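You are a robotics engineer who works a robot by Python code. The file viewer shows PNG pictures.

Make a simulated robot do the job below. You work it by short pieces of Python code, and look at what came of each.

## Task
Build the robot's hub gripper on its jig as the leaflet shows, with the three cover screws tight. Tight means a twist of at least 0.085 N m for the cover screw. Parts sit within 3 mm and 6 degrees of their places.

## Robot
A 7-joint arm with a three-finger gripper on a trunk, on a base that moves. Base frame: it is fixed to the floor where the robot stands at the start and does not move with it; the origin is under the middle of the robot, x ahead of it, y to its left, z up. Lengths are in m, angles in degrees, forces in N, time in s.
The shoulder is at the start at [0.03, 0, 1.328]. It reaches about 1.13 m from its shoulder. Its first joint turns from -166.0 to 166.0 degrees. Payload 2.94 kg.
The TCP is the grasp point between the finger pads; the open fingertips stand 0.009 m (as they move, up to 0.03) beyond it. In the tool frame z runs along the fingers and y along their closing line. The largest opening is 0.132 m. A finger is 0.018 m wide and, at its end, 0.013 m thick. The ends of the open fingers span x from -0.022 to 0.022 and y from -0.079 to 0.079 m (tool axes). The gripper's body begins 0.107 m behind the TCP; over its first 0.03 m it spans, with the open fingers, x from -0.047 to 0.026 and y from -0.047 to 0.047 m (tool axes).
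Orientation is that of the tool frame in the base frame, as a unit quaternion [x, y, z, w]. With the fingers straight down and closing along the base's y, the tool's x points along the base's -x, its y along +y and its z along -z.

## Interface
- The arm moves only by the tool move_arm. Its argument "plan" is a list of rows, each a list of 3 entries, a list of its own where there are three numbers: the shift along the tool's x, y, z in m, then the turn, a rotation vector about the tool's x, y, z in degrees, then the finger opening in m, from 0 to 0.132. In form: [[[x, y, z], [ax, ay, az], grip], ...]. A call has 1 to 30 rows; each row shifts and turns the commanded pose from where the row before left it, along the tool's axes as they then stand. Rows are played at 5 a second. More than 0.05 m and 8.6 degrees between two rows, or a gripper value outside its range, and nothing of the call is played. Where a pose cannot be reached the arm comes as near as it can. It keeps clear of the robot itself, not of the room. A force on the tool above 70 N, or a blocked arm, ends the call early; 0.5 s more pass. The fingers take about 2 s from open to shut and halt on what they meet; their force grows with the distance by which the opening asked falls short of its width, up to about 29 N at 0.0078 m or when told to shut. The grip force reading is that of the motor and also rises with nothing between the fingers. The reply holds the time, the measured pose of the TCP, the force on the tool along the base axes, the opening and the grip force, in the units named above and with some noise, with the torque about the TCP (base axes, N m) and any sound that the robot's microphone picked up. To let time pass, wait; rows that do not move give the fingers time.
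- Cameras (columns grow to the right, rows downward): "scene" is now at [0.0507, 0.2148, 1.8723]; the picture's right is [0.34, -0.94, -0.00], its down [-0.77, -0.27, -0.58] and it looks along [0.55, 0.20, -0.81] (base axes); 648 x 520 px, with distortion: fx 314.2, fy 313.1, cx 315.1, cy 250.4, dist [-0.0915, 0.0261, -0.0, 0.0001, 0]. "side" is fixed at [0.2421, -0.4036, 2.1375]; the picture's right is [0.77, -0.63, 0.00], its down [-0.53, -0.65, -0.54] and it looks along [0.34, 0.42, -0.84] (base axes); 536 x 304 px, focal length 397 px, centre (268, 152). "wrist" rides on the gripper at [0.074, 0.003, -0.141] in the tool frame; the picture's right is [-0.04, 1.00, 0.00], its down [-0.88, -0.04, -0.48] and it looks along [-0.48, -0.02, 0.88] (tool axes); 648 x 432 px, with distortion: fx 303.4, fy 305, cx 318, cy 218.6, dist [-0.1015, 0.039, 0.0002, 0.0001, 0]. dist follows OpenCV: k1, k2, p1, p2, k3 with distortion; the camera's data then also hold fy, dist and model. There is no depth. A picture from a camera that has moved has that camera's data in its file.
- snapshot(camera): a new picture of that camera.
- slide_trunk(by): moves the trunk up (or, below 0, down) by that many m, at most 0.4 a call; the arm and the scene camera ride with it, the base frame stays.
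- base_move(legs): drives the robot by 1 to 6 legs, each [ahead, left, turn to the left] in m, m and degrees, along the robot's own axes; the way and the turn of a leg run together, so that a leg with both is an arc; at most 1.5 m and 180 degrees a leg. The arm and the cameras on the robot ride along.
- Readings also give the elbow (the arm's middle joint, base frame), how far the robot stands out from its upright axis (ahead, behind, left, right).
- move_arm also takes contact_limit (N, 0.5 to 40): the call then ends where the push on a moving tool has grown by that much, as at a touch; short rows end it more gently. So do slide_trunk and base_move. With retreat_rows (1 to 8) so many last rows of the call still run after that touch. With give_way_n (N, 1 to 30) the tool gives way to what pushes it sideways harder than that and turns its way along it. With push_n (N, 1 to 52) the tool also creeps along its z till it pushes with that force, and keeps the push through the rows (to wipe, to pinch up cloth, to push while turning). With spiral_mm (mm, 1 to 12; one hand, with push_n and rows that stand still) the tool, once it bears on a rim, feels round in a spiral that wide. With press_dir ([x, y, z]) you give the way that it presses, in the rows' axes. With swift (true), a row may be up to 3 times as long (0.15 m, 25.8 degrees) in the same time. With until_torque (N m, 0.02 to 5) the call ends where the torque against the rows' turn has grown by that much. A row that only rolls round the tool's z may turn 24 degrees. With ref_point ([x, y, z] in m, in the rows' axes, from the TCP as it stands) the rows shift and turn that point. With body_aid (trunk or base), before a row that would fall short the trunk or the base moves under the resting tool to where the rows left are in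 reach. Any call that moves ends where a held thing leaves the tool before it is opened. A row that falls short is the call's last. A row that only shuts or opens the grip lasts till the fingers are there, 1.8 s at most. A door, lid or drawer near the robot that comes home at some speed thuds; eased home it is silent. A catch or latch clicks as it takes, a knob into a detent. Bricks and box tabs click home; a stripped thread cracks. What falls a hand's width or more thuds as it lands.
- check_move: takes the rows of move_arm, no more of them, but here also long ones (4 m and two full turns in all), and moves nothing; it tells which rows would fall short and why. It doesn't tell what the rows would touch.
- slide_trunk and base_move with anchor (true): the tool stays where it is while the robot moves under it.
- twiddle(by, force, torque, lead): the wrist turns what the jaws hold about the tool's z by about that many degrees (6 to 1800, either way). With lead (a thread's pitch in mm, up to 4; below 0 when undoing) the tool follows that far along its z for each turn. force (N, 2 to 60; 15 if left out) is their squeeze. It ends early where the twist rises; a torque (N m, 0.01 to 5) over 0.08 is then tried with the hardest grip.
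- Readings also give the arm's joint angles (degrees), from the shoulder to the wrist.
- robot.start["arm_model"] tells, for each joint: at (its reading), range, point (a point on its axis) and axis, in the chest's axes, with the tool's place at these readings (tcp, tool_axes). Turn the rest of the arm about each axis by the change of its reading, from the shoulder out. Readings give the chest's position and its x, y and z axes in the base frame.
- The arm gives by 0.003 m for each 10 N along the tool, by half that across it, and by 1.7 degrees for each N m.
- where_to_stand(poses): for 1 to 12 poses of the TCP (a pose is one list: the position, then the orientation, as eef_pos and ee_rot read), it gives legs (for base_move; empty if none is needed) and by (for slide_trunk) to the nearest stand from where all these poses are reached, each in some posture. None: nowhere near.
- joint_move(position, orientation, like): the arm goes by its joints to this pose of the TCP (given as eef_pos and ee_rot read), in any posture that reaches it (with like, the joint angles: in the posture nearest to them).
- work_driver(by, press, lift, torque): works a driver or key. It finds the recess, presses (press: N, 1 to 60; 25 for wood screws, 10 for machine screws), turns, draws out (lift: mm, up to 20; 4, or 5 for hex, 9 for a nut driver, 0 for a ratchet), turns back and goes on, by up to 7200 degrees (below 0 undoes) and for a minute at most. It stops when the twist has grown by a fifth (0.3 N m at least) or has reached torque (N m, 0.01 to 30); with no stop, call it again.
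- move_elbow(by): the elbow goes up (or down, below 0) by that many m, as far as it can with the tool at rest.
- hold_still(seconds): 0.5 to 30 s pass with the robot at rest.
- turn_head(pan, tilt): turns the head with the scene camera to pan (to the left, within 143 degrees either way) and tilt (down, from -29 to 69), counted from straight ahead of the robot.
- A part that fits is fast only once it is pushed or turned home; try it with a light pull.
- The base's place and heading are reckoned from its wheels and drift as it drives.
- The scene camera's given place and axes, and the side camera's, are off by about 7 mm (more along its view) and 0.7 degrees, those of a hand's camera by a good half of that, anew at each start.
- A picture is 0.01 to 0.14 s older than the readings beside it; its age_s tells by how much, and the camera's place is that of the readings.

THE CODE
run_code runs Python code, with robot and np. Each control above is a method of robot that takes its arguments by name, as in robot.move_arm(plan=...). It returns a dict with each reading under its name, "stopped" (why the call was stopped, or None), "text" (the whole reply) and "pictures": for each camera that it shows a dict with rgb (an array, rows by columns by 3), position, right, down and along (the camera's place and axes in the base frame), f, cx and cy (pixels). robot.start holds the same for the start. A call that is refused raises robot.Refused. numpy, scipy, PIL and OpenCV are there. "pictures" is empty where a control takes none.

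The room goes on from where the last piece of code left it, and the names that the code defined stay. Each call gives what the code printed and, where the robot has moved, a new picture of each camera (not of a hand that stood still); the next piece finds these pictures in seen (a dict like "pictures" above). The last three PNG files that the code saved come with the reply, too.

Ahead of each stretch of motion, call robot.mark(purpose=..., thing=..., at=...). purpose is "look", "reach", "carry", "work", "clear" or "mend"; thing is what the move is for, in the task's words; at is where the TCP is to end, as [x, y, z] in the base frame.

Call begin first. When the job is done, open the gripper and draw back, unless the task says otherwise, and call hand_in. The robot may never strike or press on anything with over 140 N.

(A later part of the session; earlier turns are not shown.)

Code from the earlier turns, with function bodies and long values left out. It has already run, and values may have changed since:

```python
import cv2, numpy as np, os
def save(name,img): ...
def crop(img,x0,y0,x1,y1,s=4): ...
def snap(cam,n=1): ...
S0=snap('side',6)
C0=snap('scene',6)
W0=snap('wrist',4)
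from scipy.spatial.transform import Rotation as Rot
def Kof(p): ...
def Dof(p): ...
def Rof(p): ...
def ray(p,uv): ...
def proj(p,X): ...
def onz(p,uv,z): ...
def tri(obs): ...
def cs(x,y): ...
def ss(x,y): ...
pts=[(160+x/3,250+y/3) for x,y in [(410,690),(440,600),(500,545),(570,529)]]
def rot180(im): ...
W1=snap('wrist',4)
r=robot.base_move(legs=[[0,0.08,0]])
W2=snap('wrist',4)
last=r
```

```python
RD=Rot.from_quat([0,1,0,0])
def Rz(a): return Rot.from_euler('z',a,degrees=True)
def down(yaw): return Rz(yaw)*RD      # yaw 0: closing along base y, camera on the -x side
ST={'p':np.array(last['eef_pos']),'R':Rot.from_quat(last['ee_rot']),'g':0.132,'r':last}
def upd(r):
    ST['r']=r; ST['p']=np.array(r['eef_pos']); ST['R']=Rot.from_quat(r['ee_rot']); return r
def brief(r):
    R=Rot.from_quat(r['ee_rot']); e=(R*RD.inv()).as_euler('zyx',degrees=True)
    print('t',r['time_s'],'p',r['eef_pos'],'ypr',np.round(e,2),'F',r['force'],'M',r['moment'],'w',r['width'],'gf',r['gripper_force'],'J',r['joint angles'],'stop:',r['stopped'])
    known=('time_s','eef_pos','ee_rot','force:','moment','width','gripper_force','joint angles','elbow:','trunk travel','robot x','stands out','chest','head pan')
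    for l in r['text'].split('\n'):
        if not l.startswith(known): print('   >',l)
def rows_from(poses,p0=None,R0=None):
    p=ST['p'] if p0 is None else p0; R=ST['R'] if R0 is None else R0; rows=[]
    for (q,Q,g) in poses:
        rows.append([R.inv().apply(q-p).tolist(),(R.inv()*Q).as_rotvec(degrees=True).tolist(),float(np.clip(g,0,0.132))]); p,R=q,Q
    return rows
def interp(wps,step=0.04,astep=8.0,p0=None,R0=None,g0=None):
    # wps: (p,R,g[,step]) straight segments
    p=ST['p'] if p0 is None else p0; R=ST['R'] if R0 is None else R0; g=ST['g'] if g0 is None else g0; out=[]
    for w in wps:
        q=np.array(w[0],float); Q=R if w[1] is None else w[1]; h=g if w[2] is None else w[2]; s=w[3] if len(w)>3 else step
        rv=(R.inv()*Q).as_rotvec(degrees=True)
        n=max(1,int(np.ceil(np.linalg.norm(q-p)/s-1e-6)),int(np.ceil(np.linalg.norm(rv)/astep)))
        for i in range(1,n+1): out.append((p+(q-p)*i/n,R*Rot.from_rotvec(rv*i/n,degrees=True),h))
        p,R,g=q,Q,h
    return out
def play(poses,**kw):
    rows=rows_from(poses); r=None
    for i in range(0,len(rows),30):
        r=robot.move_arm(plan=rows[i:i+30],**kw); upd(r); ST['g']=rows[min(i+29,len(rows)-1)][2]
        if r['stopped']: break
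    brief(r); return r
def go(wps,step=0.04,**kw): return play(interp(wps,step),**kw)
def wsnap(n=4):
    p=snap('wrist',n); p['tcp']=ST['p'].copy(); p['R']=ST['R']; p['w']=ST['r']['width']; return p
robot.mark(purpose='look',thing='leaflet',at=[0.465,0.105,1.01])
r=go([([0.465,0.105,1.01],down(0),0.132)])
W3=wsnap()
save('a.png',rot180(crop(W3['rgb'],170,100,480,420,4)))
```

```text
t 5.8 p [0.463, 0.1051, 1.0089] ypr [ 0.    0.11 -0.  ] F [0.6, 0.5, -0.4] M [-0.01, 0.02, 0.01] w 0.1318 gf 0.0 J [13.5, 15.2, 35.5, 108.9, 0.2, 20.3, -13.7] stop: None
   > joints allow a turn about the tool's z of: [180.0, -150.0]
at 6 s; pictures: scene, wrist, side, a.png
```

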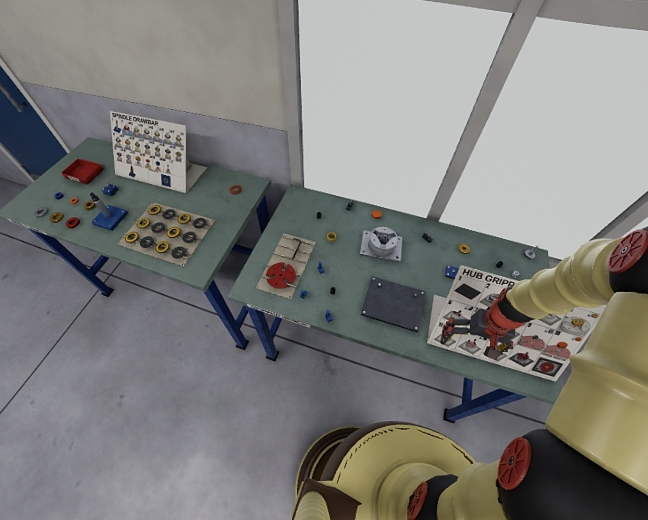

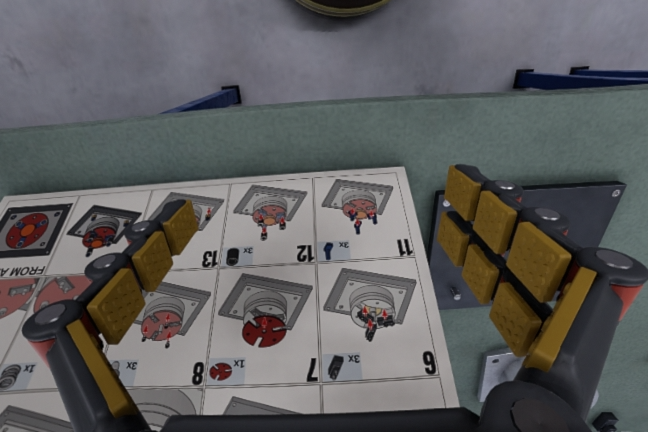

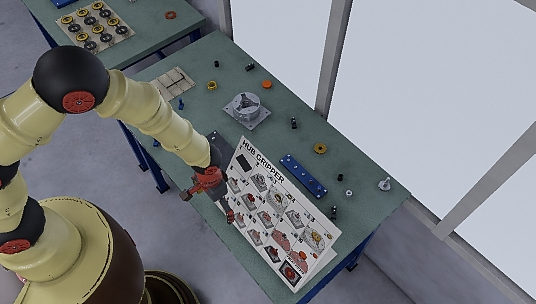

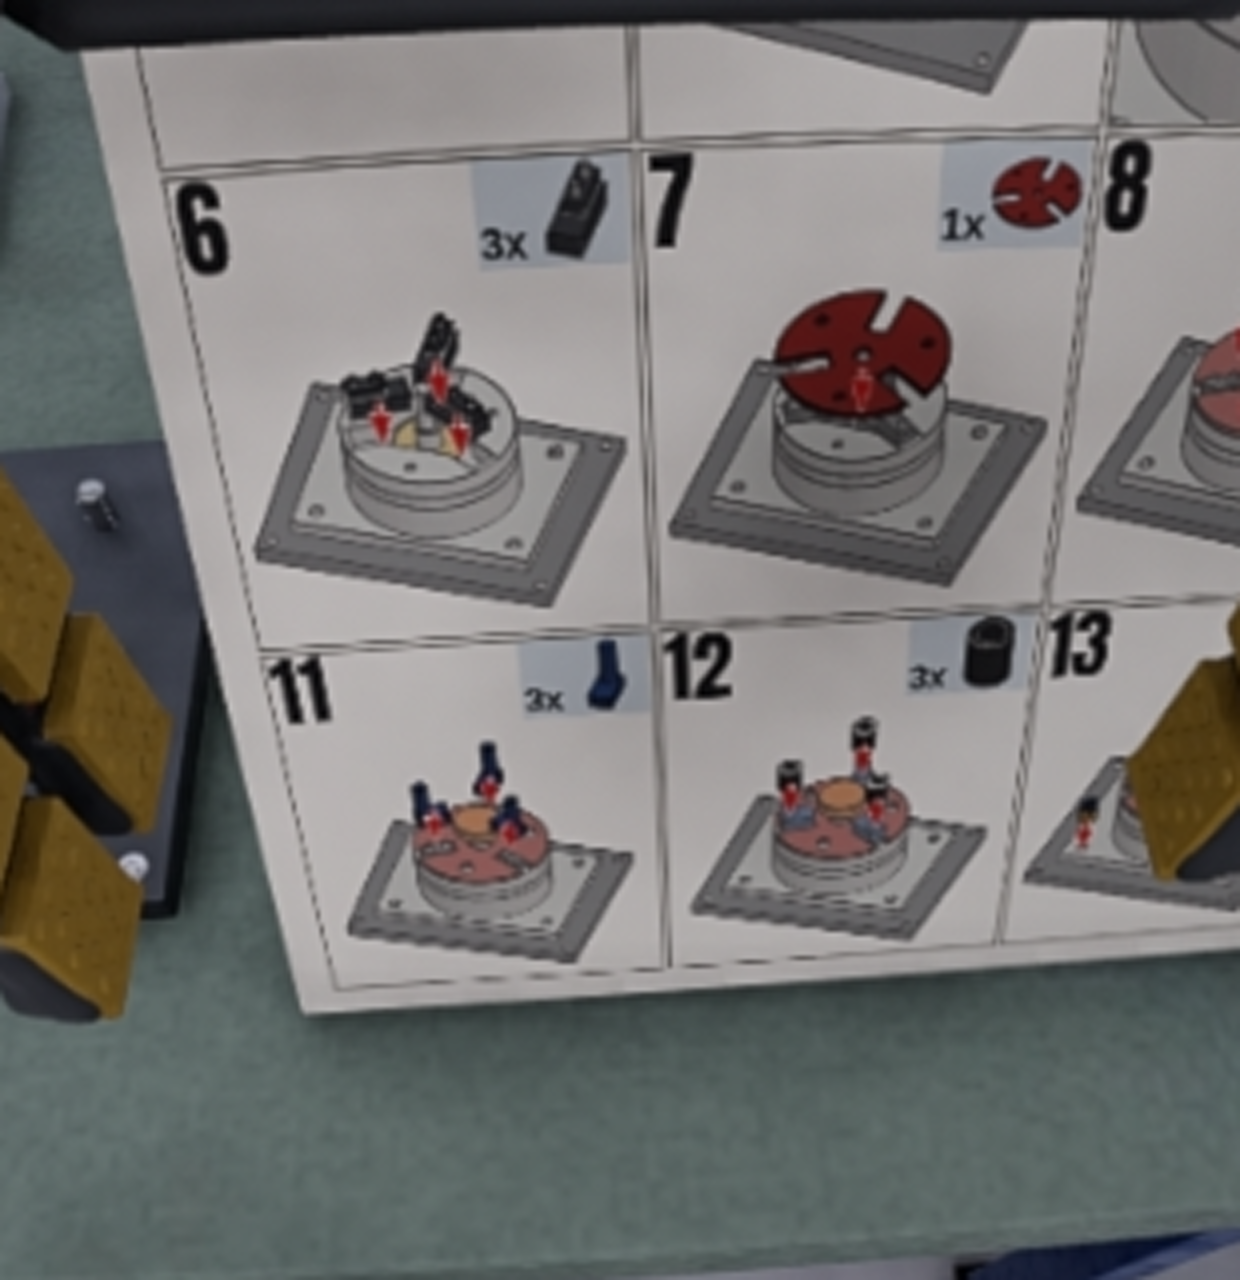

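```python
def zoom(p,x0,y0,x1,y1,s,gamma=1.0,rot=False):
    im=p['rgb'] if isinstance(p,dict) else p
    c=cv2.resize(im[y0:y1,x0:x1],None,fx=s,fy=s,interpolation=cv2.INTER_LANCZOS4)
    c=(255*(c/255.)**gamma).astype(np.uint8)
    return rot180(c) if rot else c
save('a.png',zoom(W3,318,285,410,385,11,0.6,True))
save('b.png',zoom(W3,225,180,400,270,8,0.6,True))
save('c.png',np.hstack([zoom(W0,320,132,400,182,8,0.6,True),zoom(W3,70,200,150,250,8,0.6,True)]))
```

```text
at 6 s; pictures: a.png, b.png, c.png
```

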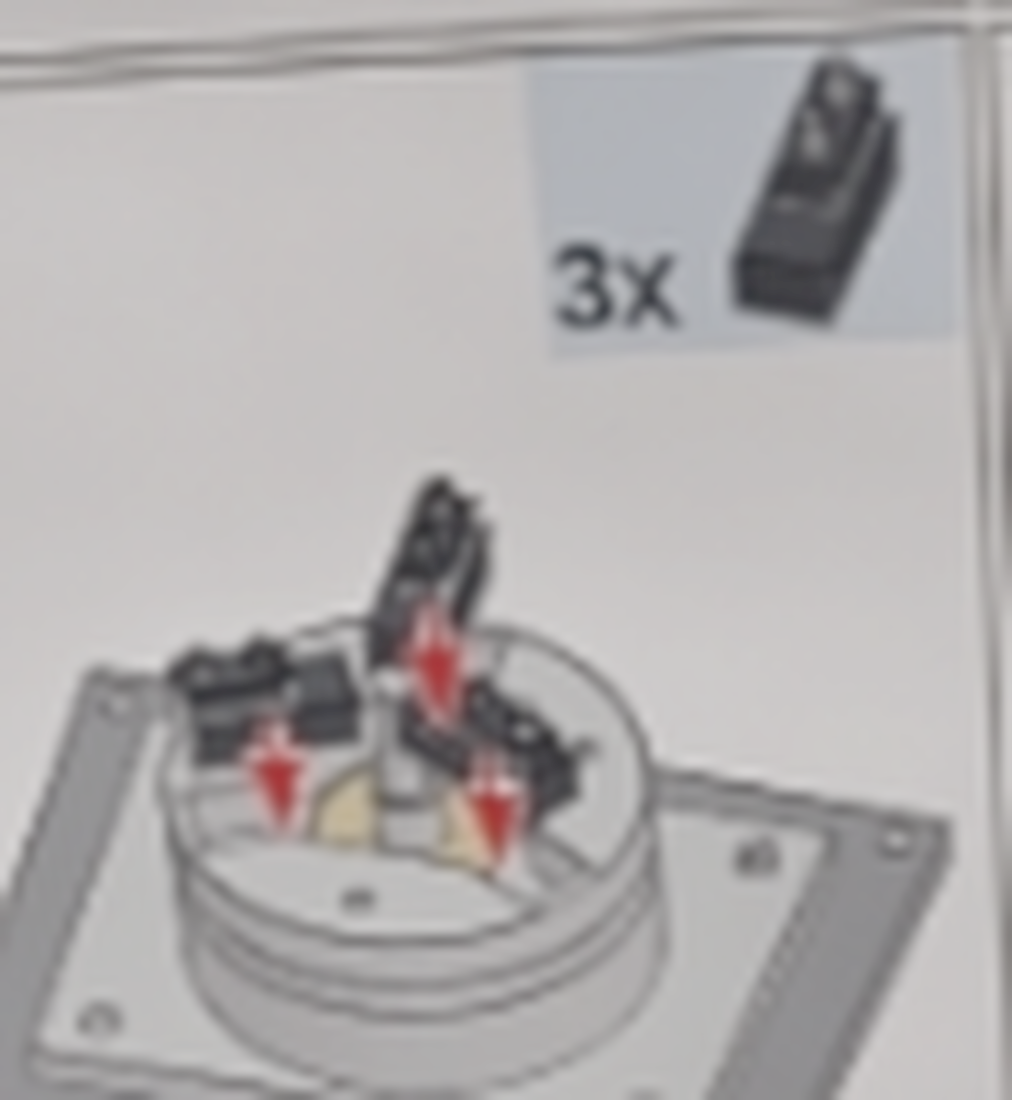

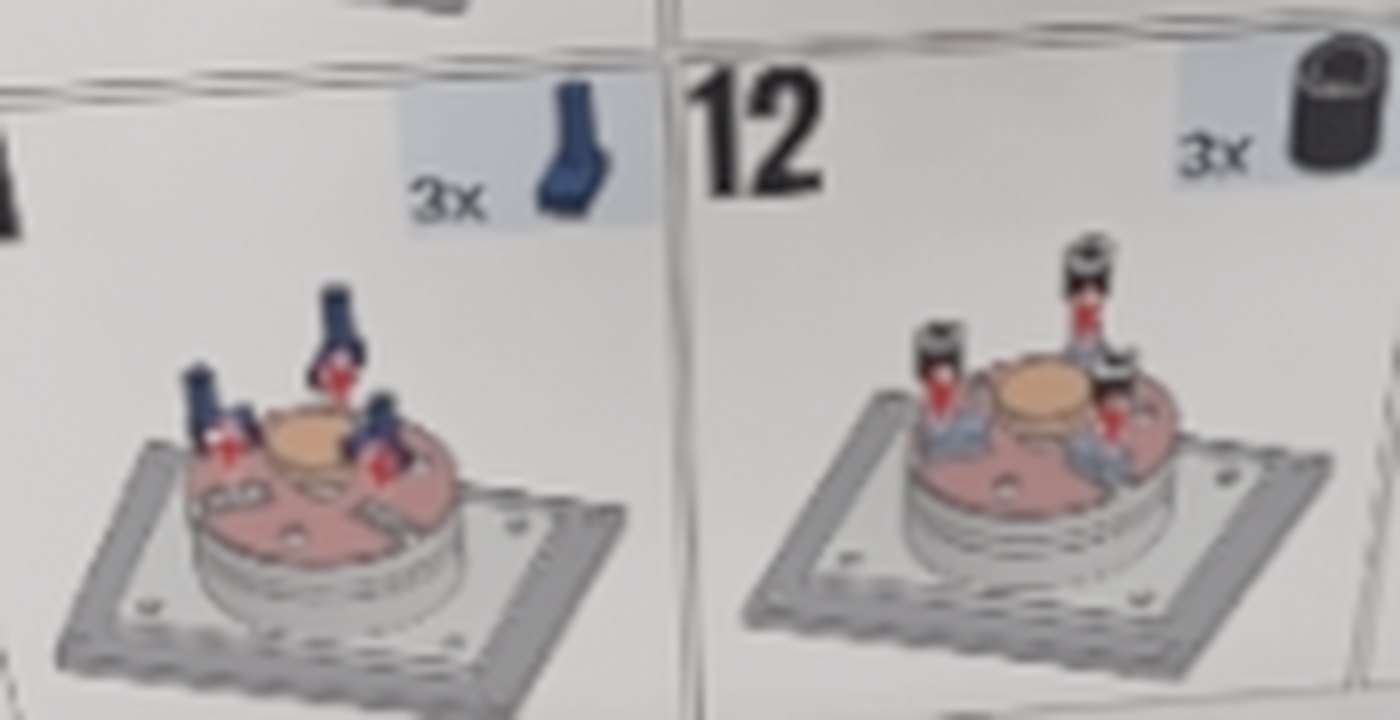

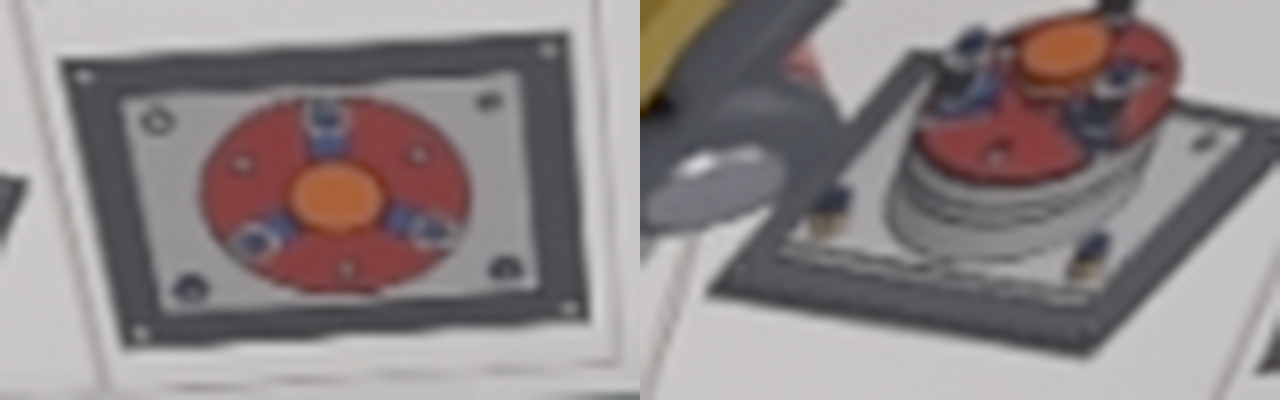

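```python
robot.mark(purpose='reach',thing='housing',at=[0.64,0.33,1.05])
r=go([([0.465,0.33,1.05],down(0),0.132)])
W4=wsnap()
r=upd(robot.base_move(legs=[[0.18,0,0]])); print(r['text'])
W5=wsnap(); C5=snap('scene',4); S5=snap('side',4)
save('a.png',zoom(W4,0,0,648,432,2,0.8,True))
save('b.png',zoom(W5,0,0,648,432,2,0.8,True))
```

```text
t 8.3 p [0.4655, 0.3315, 1.0524] ypr [ 0.    0.11 -0.  ] F [0.7, -0.2, 0.1] M [0.03, -0.02, 0.01] w 0.1318 gf 0.1 J [-15.8, 11.3, 33.2, 109.7, 0.1, 25.6, 15.6] stop: None
   > joints allow a turn about the tool's z of: [150.0, -180.0]
time_s: 10.8
eef_pos: [0.6461, 0.3299, 1.0518]
ee_rot: [0.001, 1.0, -0.001, -0.003]
force: [-0.9, -0.4, -0.5]
moment: [0.01, 0.03, 0.04]
width: 0.1318
gripper_force: 0.2
joint angles: [-15.8, 11.4, 33.2, 109.6, 0.2, 25.7, 15.6]
elbow: [0.43, 0.2685, 1.6773]
trunk travel left (down, up): [-0.392, 0.148]
robot x, y, heading: [0.1781, 0.2042, -0.0]
stands out: [0.527, 0.291, 0.302, 0.27]
chest position: [0.1851, 0.2108, 1.3274]
chest axes: [[1.0, -0.0032, -0.0044], [0.0032, 1.0, -0.002], [0.0045, 0.002, 1.0]]
head pan, tilt: [19.7, 54.1]
at 11 s; pictures: scene, wrist, side, a.png, b.png
```

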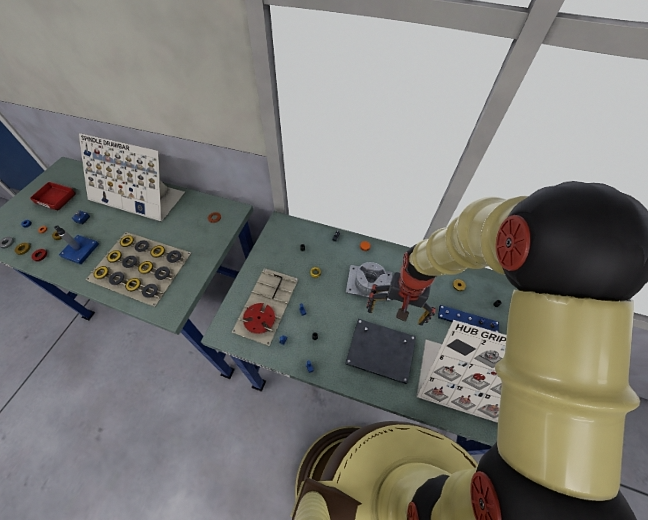

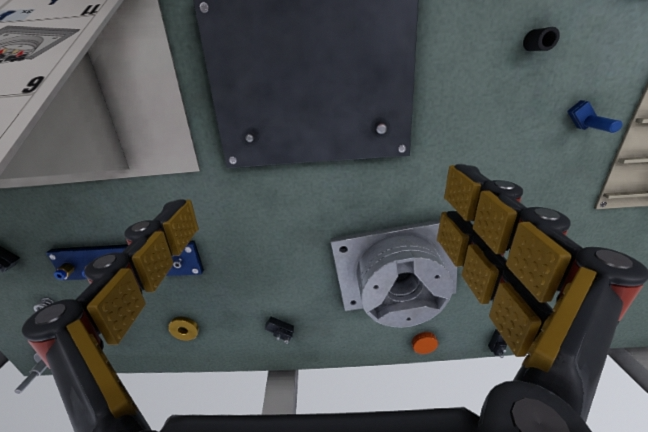

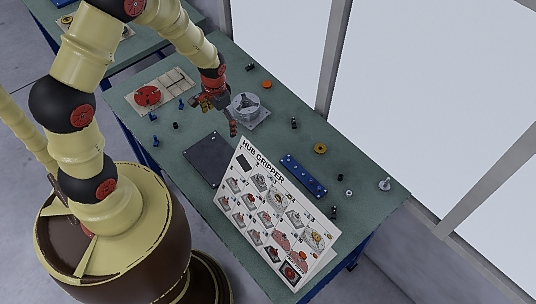

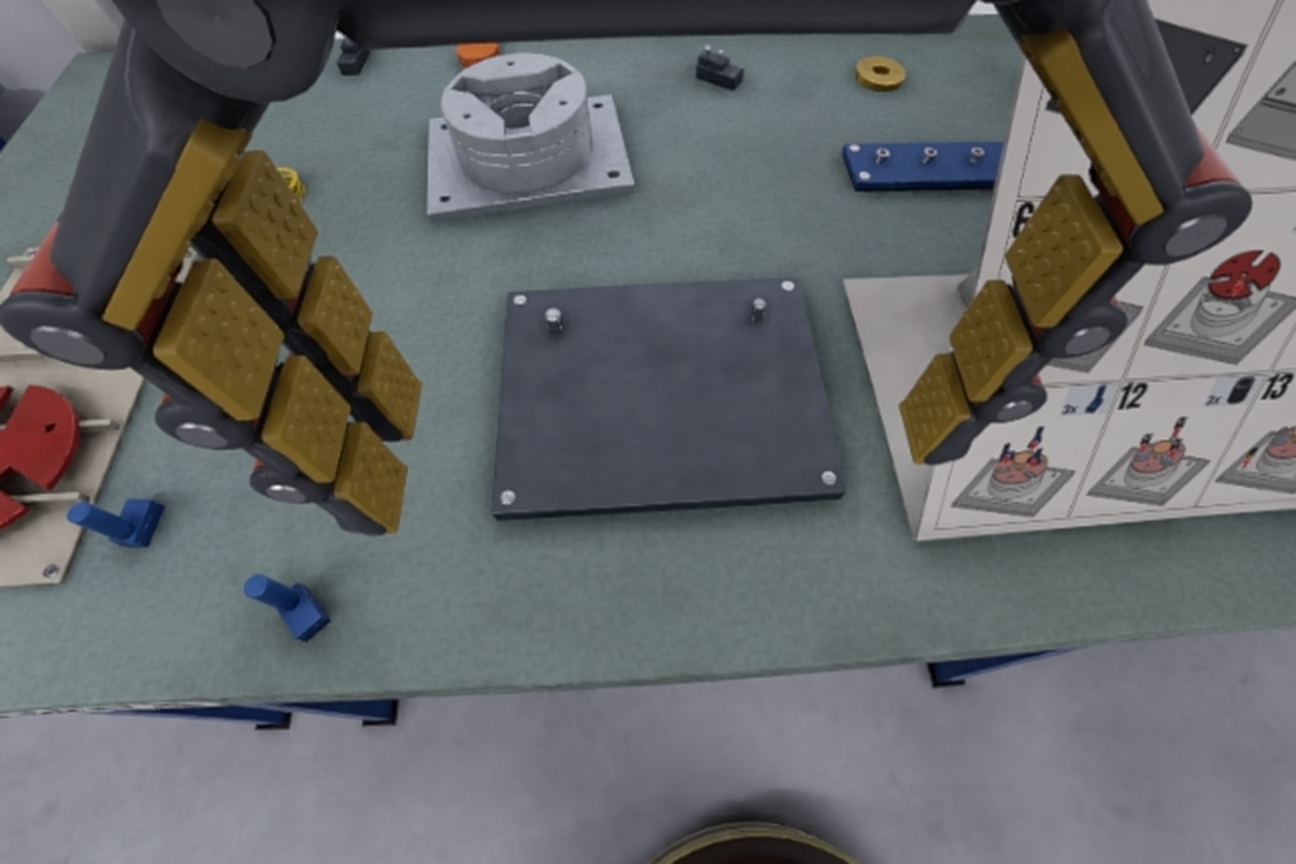

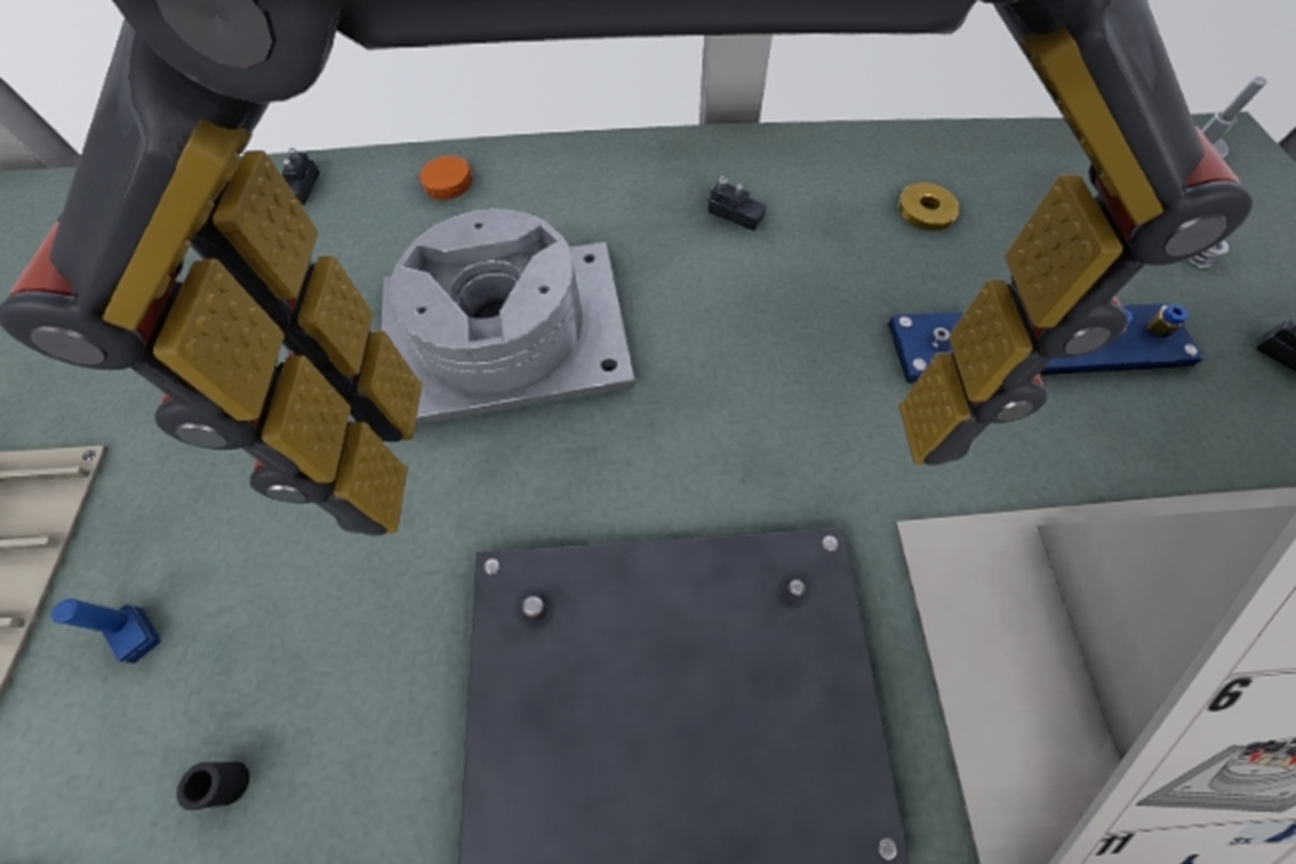

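```python
for i in range(5):
    p=robot.snapshot(camera='wrist')['pictures']['wrist']; print(p['position'],p['right'],p['along'],p['age_s'],p['rgb'].mean())
print(ST['p'],ST['R'].as_quat())
for W in (W3,W4,W5):
    print(W['R'].inv().apply(W['position']-W['tcp']), (W['R'].inv().as_matrix()@Rof(W)).T.ravel())
save('a.png',zoom(W5,320,205,480,345,7,0.9))
save('b.png',zoom(W5,190,0,430,180,5,0.8))
```

```text
[0.5712 0.3317 1.1939] [0.0468 0.9989 0.0012] [ 0.4713 -0.021  -0.8817] 0.034 82.3003603204542
[0.5712 0.3317 1.1939] [0.0468 0.9989 0.0012] [ 0.4713 -0.021  -0.8817] 0.034 75.40246461095869
[0.5712 0.3317 1.1939] [0.0468 0.9989 0.0012] [ 0.4713 -0.021  -0.8817] 0.034 90.07158064700504
[0.5712 0.3317 1.1939] [0.0468 0.9989 0.0012] [ 0.4713 -0.021  -0.8817] 0.034 88.50535003238835
[0.5712 0.3317 1.1939] [0.0468 0.9989 0.0012] [ 0.4713 -0.021  -0.8817] 0.034 80.32745460867245
[0.6461 0.3299 1.0518] [ 0.001  1.    -0.001 -0.003]
[ 0.074   0.0019 -0.1407] [-0.0416  0.9991 -0.0001 -0.8789 -0.0366 -0.4756 -0.4752 -0.0197  0.8797]
[ 0.0756  0.0028 -0.1408] [-0.0434  0.9991  0.0001 -0.879  -0.0381 -0.4754 -0.4749 -0.0207  0.8798]
[ 0.0758  0.0014 -0.1417] [-0.0448  0.999  -0.0035 -0.8779 -0.041  -0.477  -0.4767 -0.0183  0.8789]
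at 11 s; pictures: a.png, b.png
```

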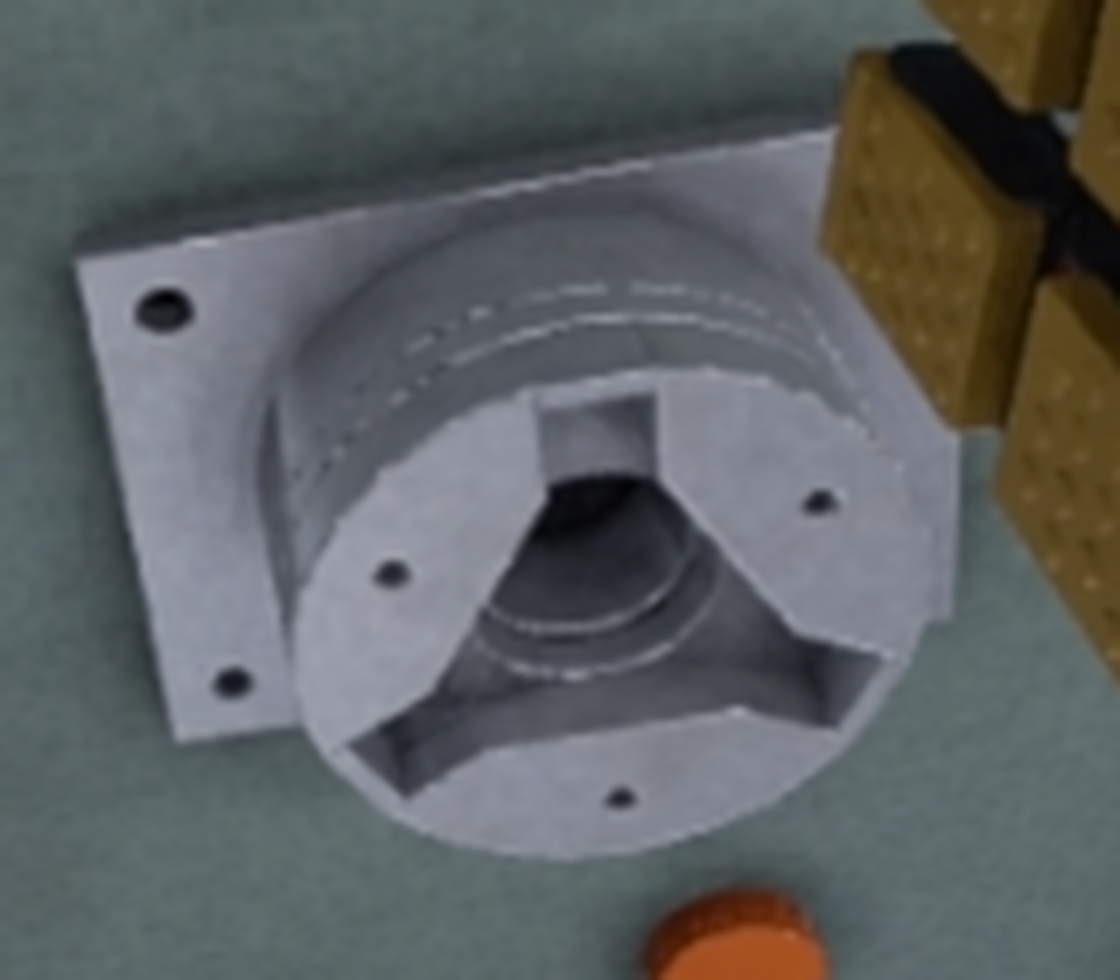

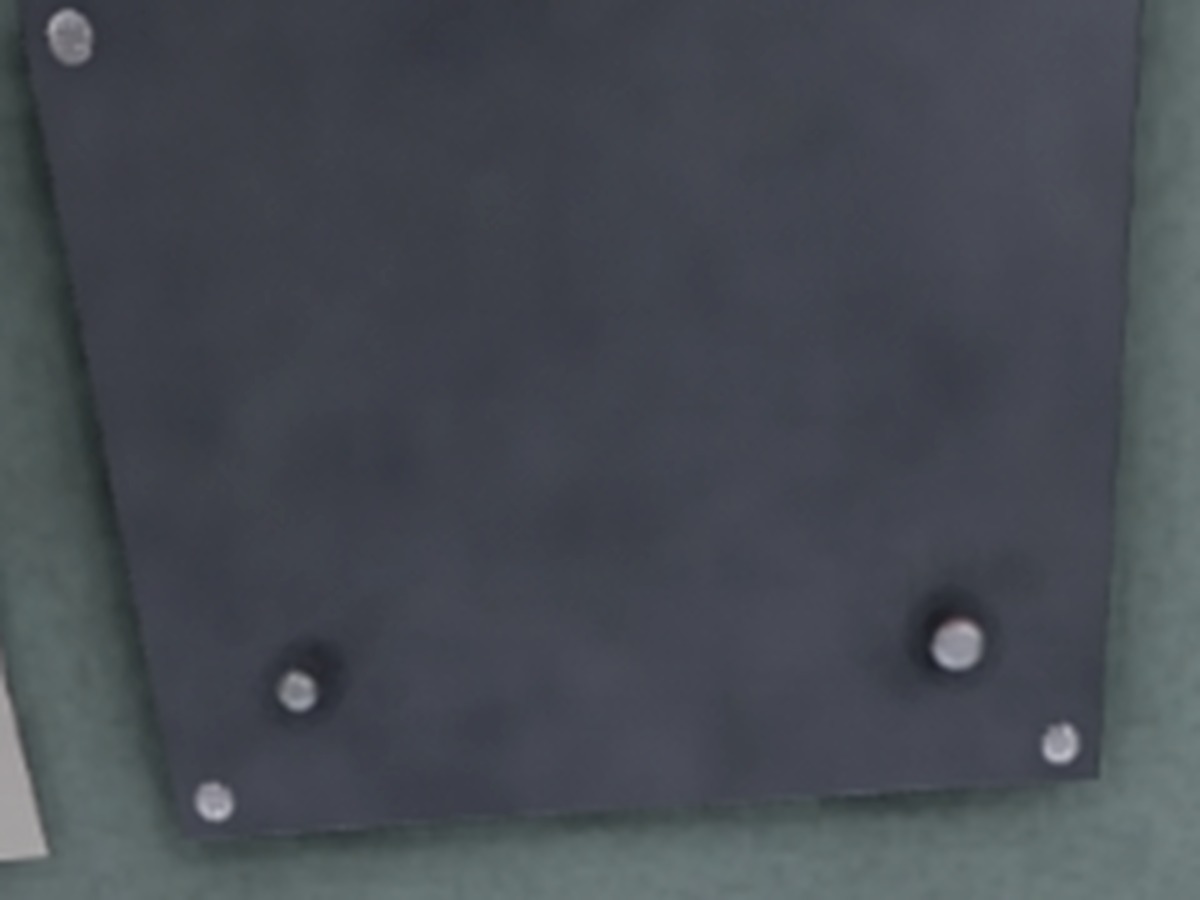

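```python
def gray(p): return p['rgb'].astype(np.float32).mean(2)
def blob(p,uv,r=6,sign=1,frac=0.5,ch=None):
    g=gray(p) if ch is None else ch
    u,v=uv
    for it in range(3):
        s=6
        n=int(2*r*s+1); xs=np.linspace(u-r,u+r,n); ys=np.linspace(v-r,v+r,n); X,Y=np.meshgrid(xs,ys)
        c=sign*cv2.remap(g,X.astype(np.float32),Y.astype(np.float32),cv2.INTER_CUBIC)
        rr=np.hypot(X-u,Y-v); bg=np.median(c[(rr>r*0.85)&(rr<=r)]); pk=np.percentile(c[rr<r*0.5],90)
        m=((c>bg+frac*(pk-bg))&(rr<=r)).astype(np.uint8)
        nl,lab=cv2.connectedComponents(m)
        k=np.bincount(lab[(rr<r*0.6)&(m>0)]).argmax()
        mm=(lab==k).astype(np.uint8)
        cn=cv2.findContours(mm,cv2.RETR_EXTERNAL,cv2.CHAIN_APPROX_NONE)[0][0]
        mm=np.zeros_like(mm); cv2.fillConvexPoly(mm,cv2.convexHull(cn),1)
        u,v=X[mm>0].mean(),Y[mm>0].mean()
    return np.array([u,v])
def fr(x,y): return (647.5-(x+.5)/2,431.5-(y+.5)/2)
OBS={}
def add(name,W,uv): OBS.setdefault(name,[]).append((W,np.array(uv,float)))
for nm,a,b,sg,rr in [('jFL',(520,299),(491,567),1,7),('jFR',(788,286),(830,543),1,7),('jNR',(829,478),(888,849),1,8),('pinL',(553,315),(533,606),1,8),('pinR',(759,304),(797,587),1,7),
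   ('hBig',(614,174),(608,365),-1,7),('hF1',(598,105),(589,258),-1,5),('s1',(563,103),(543,289),-1,5),('s2',(466,116),(421,310),-1,5),('s3',(511,63),(478,225),-1,4.5)]:
    add(nm,W4,blob(W4,fr(*a),rr*0.8,sg)); add(nm,W5,blob(W5,fr(*b),rr,sg))
    X,e=tri(OBS[nm]); print(nm,X,np.round(e,2))
add('jNL',W4,blob(W4,fr(508,497),7,1)); add('hSmall',W4,blob(W4,fr(444,199),5,-1))
```

```text
jFL [0.6607 0.4169 0.8763] [0.41 0.52]
jFR [0.6648 0.2342 0.8763] [0.19 0.23]
jNR [0.5218 0.2321 0.879 ] [0.08 0.11]
pinL [0.6361 0.3915 0.8894] [0.33 0.43]
pinR [0.639  0.2592 0.8898] [0.24 0.31]
hBig [0.788  0.3534 0.8724] [0.29 0.37]
hF1 [0.88   0.3668 0.8716] [0.33 0.41]
s1 [0.8098 0.3878 0.9211] [0.32 0.4 ]
s2 [0.7981 0.4579 0.9218] [0.49 0.62]
s3 [0.8644 0.4318 0.9216] [0.44 0.54]
at 11 s; pictures: none, as the robot has not moved
```

```python
pts=[(320+(x+.5)/7-.5,205+(y+.5)/7-.5) for x,y in [(297,650),(340,518),(520,393),(700,370),(850,415),(930,600),(830,760),(570,858),(400,818)]]
X=onz(W5,pts,0.9215); c=np.mean([tri(OBS[k])[0] for k in('s1','s2','s3')],0); print(c,np.linalg.norm(X-c,axis=1))
save('a.png',zoom(W5,80,180,220,360,6,0.7))
save('b.png',zoom(W5,420,150,580,370,5,0.7))
```

```text
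[0.8241 0.4258 0.9215] [0.0531 0.0541 0.0541 0.0543 0.0558 0.0558 0.0556 0.0555 0.0543]
at 11 s; pictures: a.png, b.png
```

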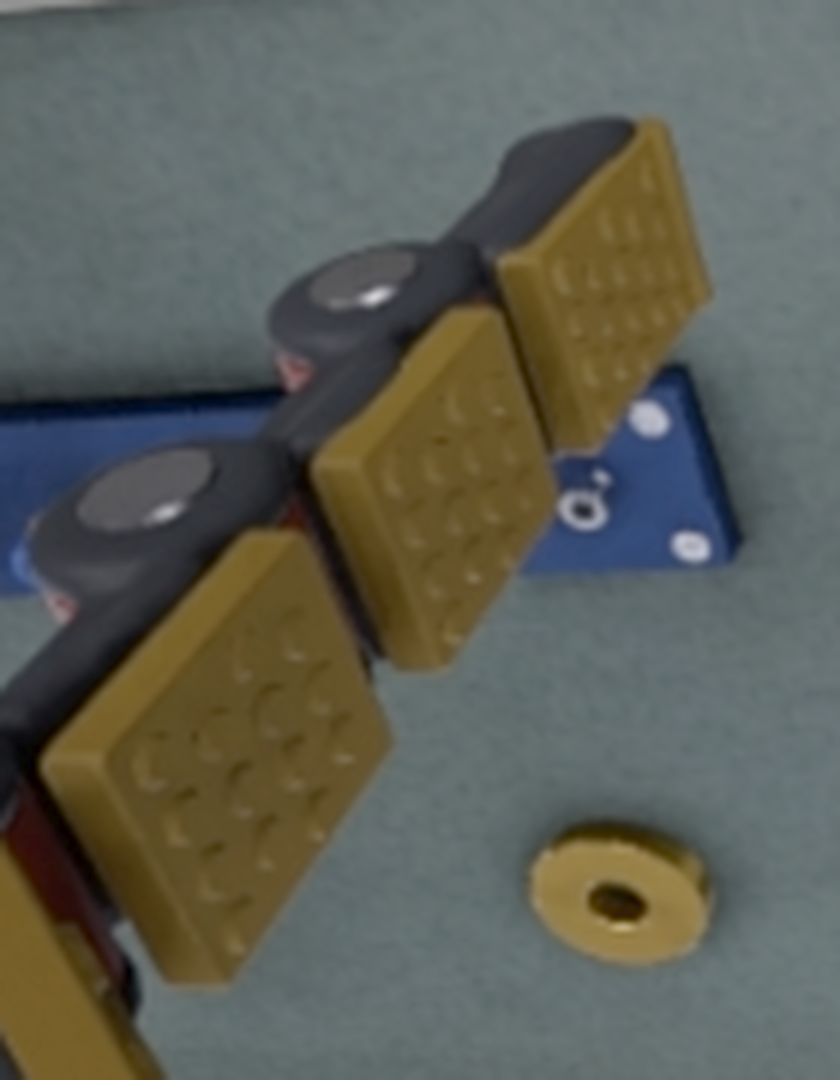

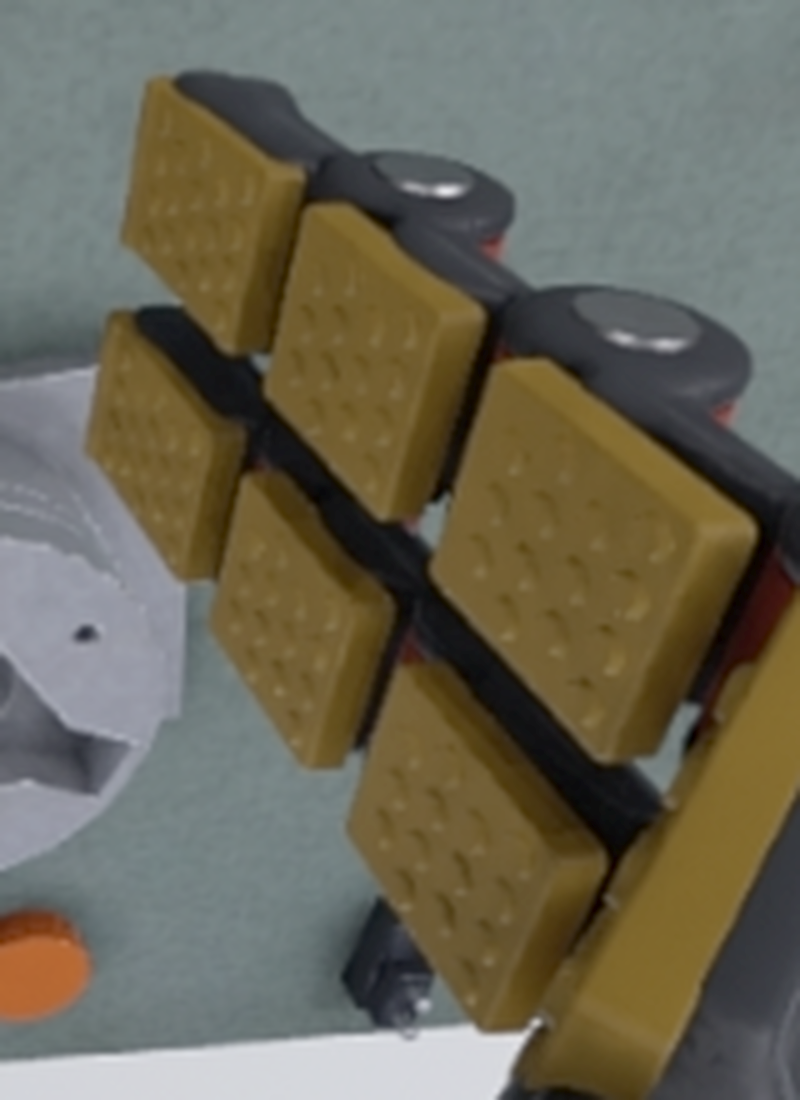

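```python
HE=[]   # pairs for the nominal camera-in-tool transform
def he_add(W): HE.append((W['R'].inv().apply(W['position']-W['tcp']), Rot.from_matrix(W['R'].inv().as_matrix()@Rof(W))))
for W,pp,qq in ((W0,[0.4854,-0.2303,1.1159],[0,1,0,-0.001]),(W1,[0.4842,-0.102,1.1141],[0.001,1,0.001,-0.001]),(W2,[0.4853,-0.021,1.1157],[0,1,0,-0.001])):
    W['tcp']=np.array(pp); W['R']=Rot.from_quat(qq)
for W in (W0,W1,W2,W3,W4,W5): he_add(W)
def he_nom(): return np.mean([h[0] for h in HE],0),Rot.concatenate([h[1] for h in HE]).mean()
tn,Rn=he_nom(); print(tn,Rn.as_matrix().T, np.std([h[0] for h in HE],0))
def camtool(t,R):
    M=R.as_matrix(); return dict(position=np.array(t),right=M[:,0],down=M[:,1],along=M[:,2],f=W5['f'],fy=W5['fy'],cx=W5['cx'],cy=W5['cy'],dist=W5['dist'])
CT=camtool(tn,Rn)
def onplane(p,uv,ax,val):
    d=ray(p,uv); return p['position']+d*(val-p['position'][ax])/d[ax]
za=lambda x,y:(80+(x+.5)/6-.5,180+(y+.5)/6-.5)
zb=lambda x,y:(420+(x+.5)/5-.5,150+(y+.5)/5-.5)
for nm,uv,yy in [('tip near',za(668,120),-.066),('tip far',za(714,296),-.066),('base near',za(527,262),-.066),('base far',za(595,452),-.066),('p2 tipn',za(500,308),-.066),('p2 basen',za(360,465),-.066),('p3 tipn',za(305,532),-.066),('p3 basen',za(100,762),-.066),('p3 basef',za(232,988),-.066),
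  ('A tip near',zb(148,80),.066),('A tip far',zb(121,240),.066),('A base near',zb(274,176),.066),('A base far',zb(225,352),.066),('B tip near',zb(108,315),.066),('B tip far',zb(85,450),.066),('B base near',zb(218,430),.066),('B base far',zb(180,578),.066),('A3 basen',zb(697,525),.066),('B3 basef',zb(482,1032),.066)]:
    print(nm,onplane(CT,uv,1,yy))
```

```text
[ 0.0748  0.0024 -0.1403] [[-0.0432  0.9991 -0.0008]
 [-0.8787 -0.0384 -0.4758]
 [-0.4754 -0.0199  0.8796]] [0.0007 0.0008 0.0012]
tip near [ 0.0129 -0.066   0.0001]
tip far [-0.0046 -0.066   0.0002]
base near [ 0.0143 -0.066  -0.0273]
base far [-0.0032 -0.066  -0.0263]
p2 tipn [ 0.0134 -0.066  -0.0324]
p2 basen [ 0.0138 -0.066  -0.0519]
p3 tipn [ 0.0137 -0.066  -0.0584]
p3 basen [ 0.0142 -0.066  -0.0775]
p3 basef [-0.0028 -0.066  -0.0771]
A tip near [0.0245 0.066  0.0029]
A tip far [0.0068 0.066  0.0033]
A base near [ 0.0254  0.066  -0.0247]
A base far [ 0.0075  0.066  -0.0225]
B tip near [-0.0022  0.066   0.0035]
B tip far [-0.0194  0.066   0.0036]
B base near [ 0.0003  0.066  -0.0242]
B base far [-0.0172  0.066  -0.0232]
A3 basen [ 0.0262  0.066  -0.0762]
B3 basef [-0.0156  0.066  -0.0763]
at 11 s; pictures: none, as the robot has not moved
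```

```python
print(W3['position']-W2['position'],W4['position']-W3['position'])
def tool_from_cam(W):
    R=Rot.from_matrix(Rof(W))*Rn.inv(); return W['position']-R.apply(tn),R
ALLW=[]
def wsnap(n=4):
    p=snap('wrist',n); p['tcp']=np.array(ST['r']['eef_pos']); p['R']=Rot.from_quat(ST['r']['ee_rot']); p['w']=ST['r']['width']; he_add(p)
    p['tp'],p['tR']=tool_from_cam(p); ST['p'],ST['R']=p['tp'].copy(),p['tR']; ALLW.append(p)
    print('  cam-derived tcp',p['tp'],'ypr',np.round((p['tR']*RD.inv()).as_euler('zyx',degrees=True),2))
    return p
for W in (W0,W1,W2,W3,W4,W5): W['tp'],W['tR']=tool_from_cam(W); print(W['tp'],np.round((W['tR']*RD.inv()).as_euler('zyx',degrees=True),2))
ST['p'],ST['R']=W5['tp'],W5['tR']
robot.mark(purpose='reach',thing='housing',at=[0.827,0.426,0.975])
r=go([([0.827,0.426,0.975],down(3),0.132)])
W6=wsnap()
save('a.png',zoom(W6,0,0,648,432,2,0.8))
```

```text
[-0.0214  0.126  -0.1051] [0.0009 0.2273 0.0437]
[ 0.4857 -0.2289  1.114 ] [-0.01  0.06 -0.01]
[ 0.4849 -0.102   1.1149] [-0.08  0.21  0.05]
[ 0.4852 -0.0214  1.1144] [-0.01  0.11  0.01]
[0.4637 0.1046 1.0092] [ 0.09  0.13 -0.04]
[0.4646 0.3318 1.0529] [-0.01  0.14 -0.05]
[0.6453 0.3291 1.0533] [-0.21  0.25  0.04]
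t 12.6 p [0.8289, 0.4289, 0.9755] ypr [ 2.98  0.11 -0.  ] F [0.0, 0.0, 0.9] M [0.04, 0.0, -0.01] w 0.1318 gf 0.1 J [-19.8, 40.6, 25.5, 76.5, 0.2, 37.3, 16.5] stop: None
   > joints allow a turn about the tool's z of: [150.0, -190.0]
  cam-derived tcp [0.8282 0.4298 0.9766] ypr [ 2.97  0.25 -0.05]
at 13 s; pictures: scene, wrist, side, a.png
```

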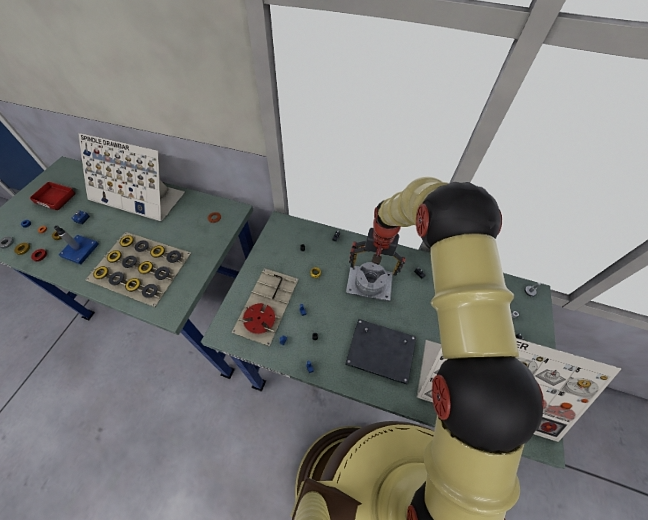

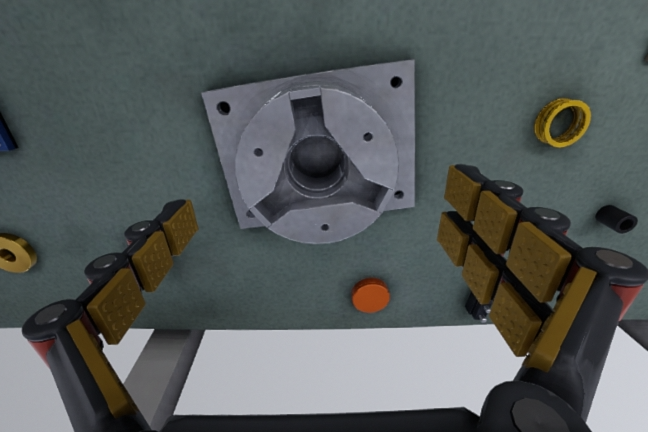

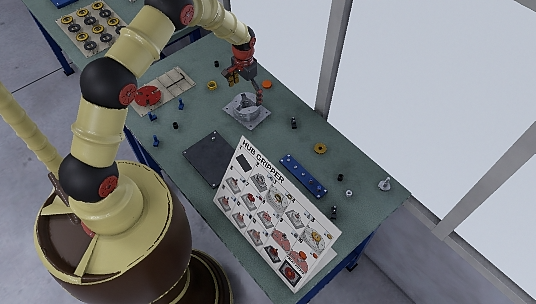

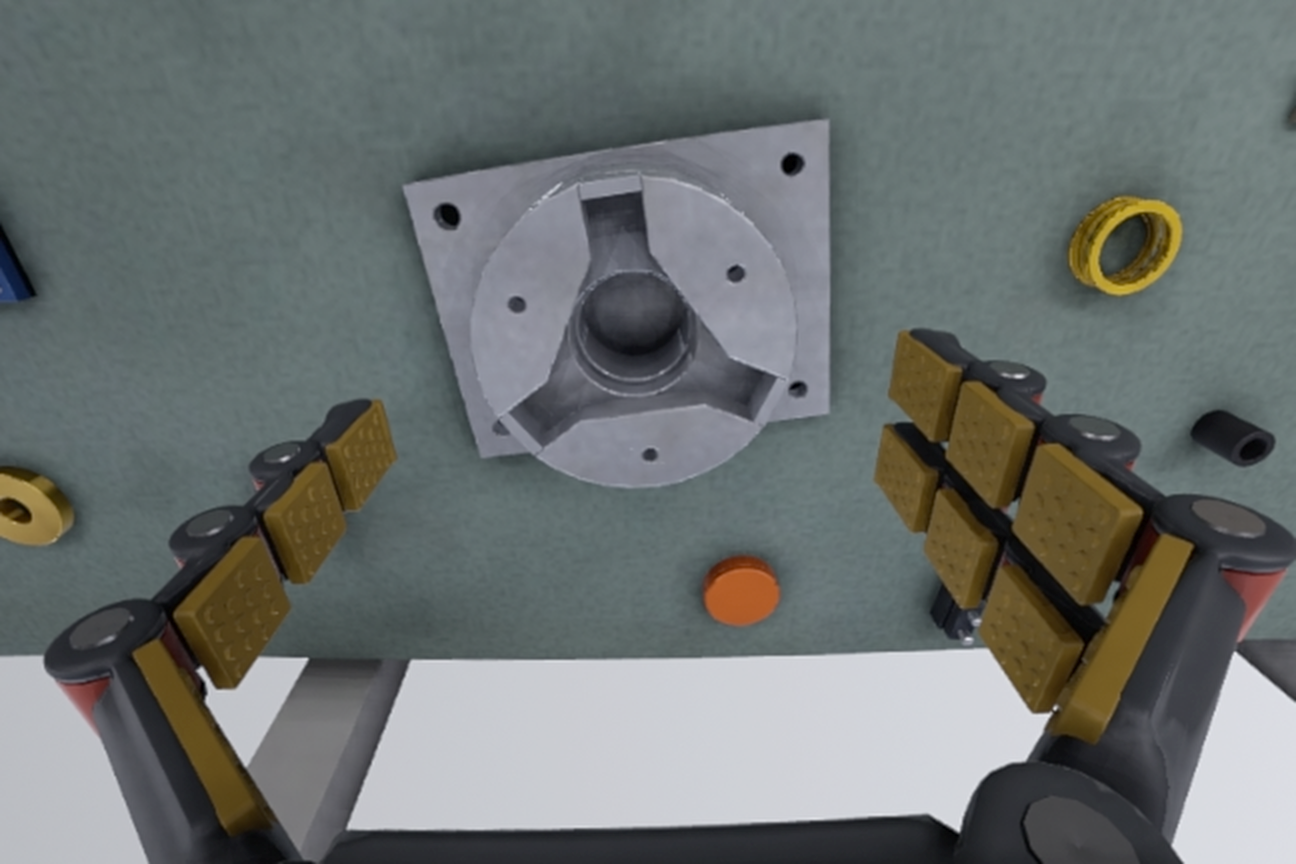

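```python
for i in range(5):
    r=robot.hold_still(seconds=0.5); p=robot.snapshot(camera='wrist')['pictures']['wrist']
    tp,tR=tool_from_cam(p)
    print(r['eef_pos'],r['ee_rot'],'cam',tp,np.round((tR*RD.inv()).as_euler('zyx',degrees=True),2),blob(p,(223,108),10,-1),r['robot x, y, heading'],r['chest position'],r['force'])
```

```text
[0.8309, 0.4302, 0.974] [-0.026, 1.0, 0.0, 0.0] cam [0.8298 0.4295 0.9746] [ 2.98 -0.18 -0.03] [221.4425 106.0359] [0.178, 0.2042, -0.0] [0.1878, 0.2114, 1.3269] [-0.5, -0.7, -0.9]
[0.8308, 0.4301, 0.974] [-0.026, 1.0, 0.0, 0.0] cam [0.8297 0.4295 0.9746] [ 2.97 -0.18 -0.03] [221.5597 106.2156] [0.178, 0.2042, -0.0] [0.1876, 0.2113, 1.3269] [-0.5, -0.4, -0.3]
[0.8307, 0.43, 0.9741] [-0.026, 1.0, 0.0, 0.0] cam [0.8296 0.4293 0.9748] [ 2.97 -0.19 -0.02] [221.7334 106.3671] [0.178, 0.2042, -0.0] [0.1875, 0.2113, 1.3269] [0.1, 0.1, -0.1]
[0.8307, 0.43, 0.9741] [-0.026, 1.0, 0.0, 0.0] cam [0.8296 0.4294 0.9747] [ 2.97 -0.19 -0.02] [221.7272 106.3923] [0.178, 0.2042, -0.0] [0.1875, 0.2113, 1.3269] [-0.1, 0.2, 0.0]
[0.8307, 0.43, 0.9741] [-0.026, 1.0, 0.0, 0.0] cam [0.8296 0.4294 0.9747] [ 2.97 -0.19 -0.02] [221.6983 106.3609] [0.178, 0.2042, -0.0] [0.1875, 0.2113, 1.3269] [-0.3, 0.0, 0.8]
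at 15 s; pictures: scene, wrist, side
```

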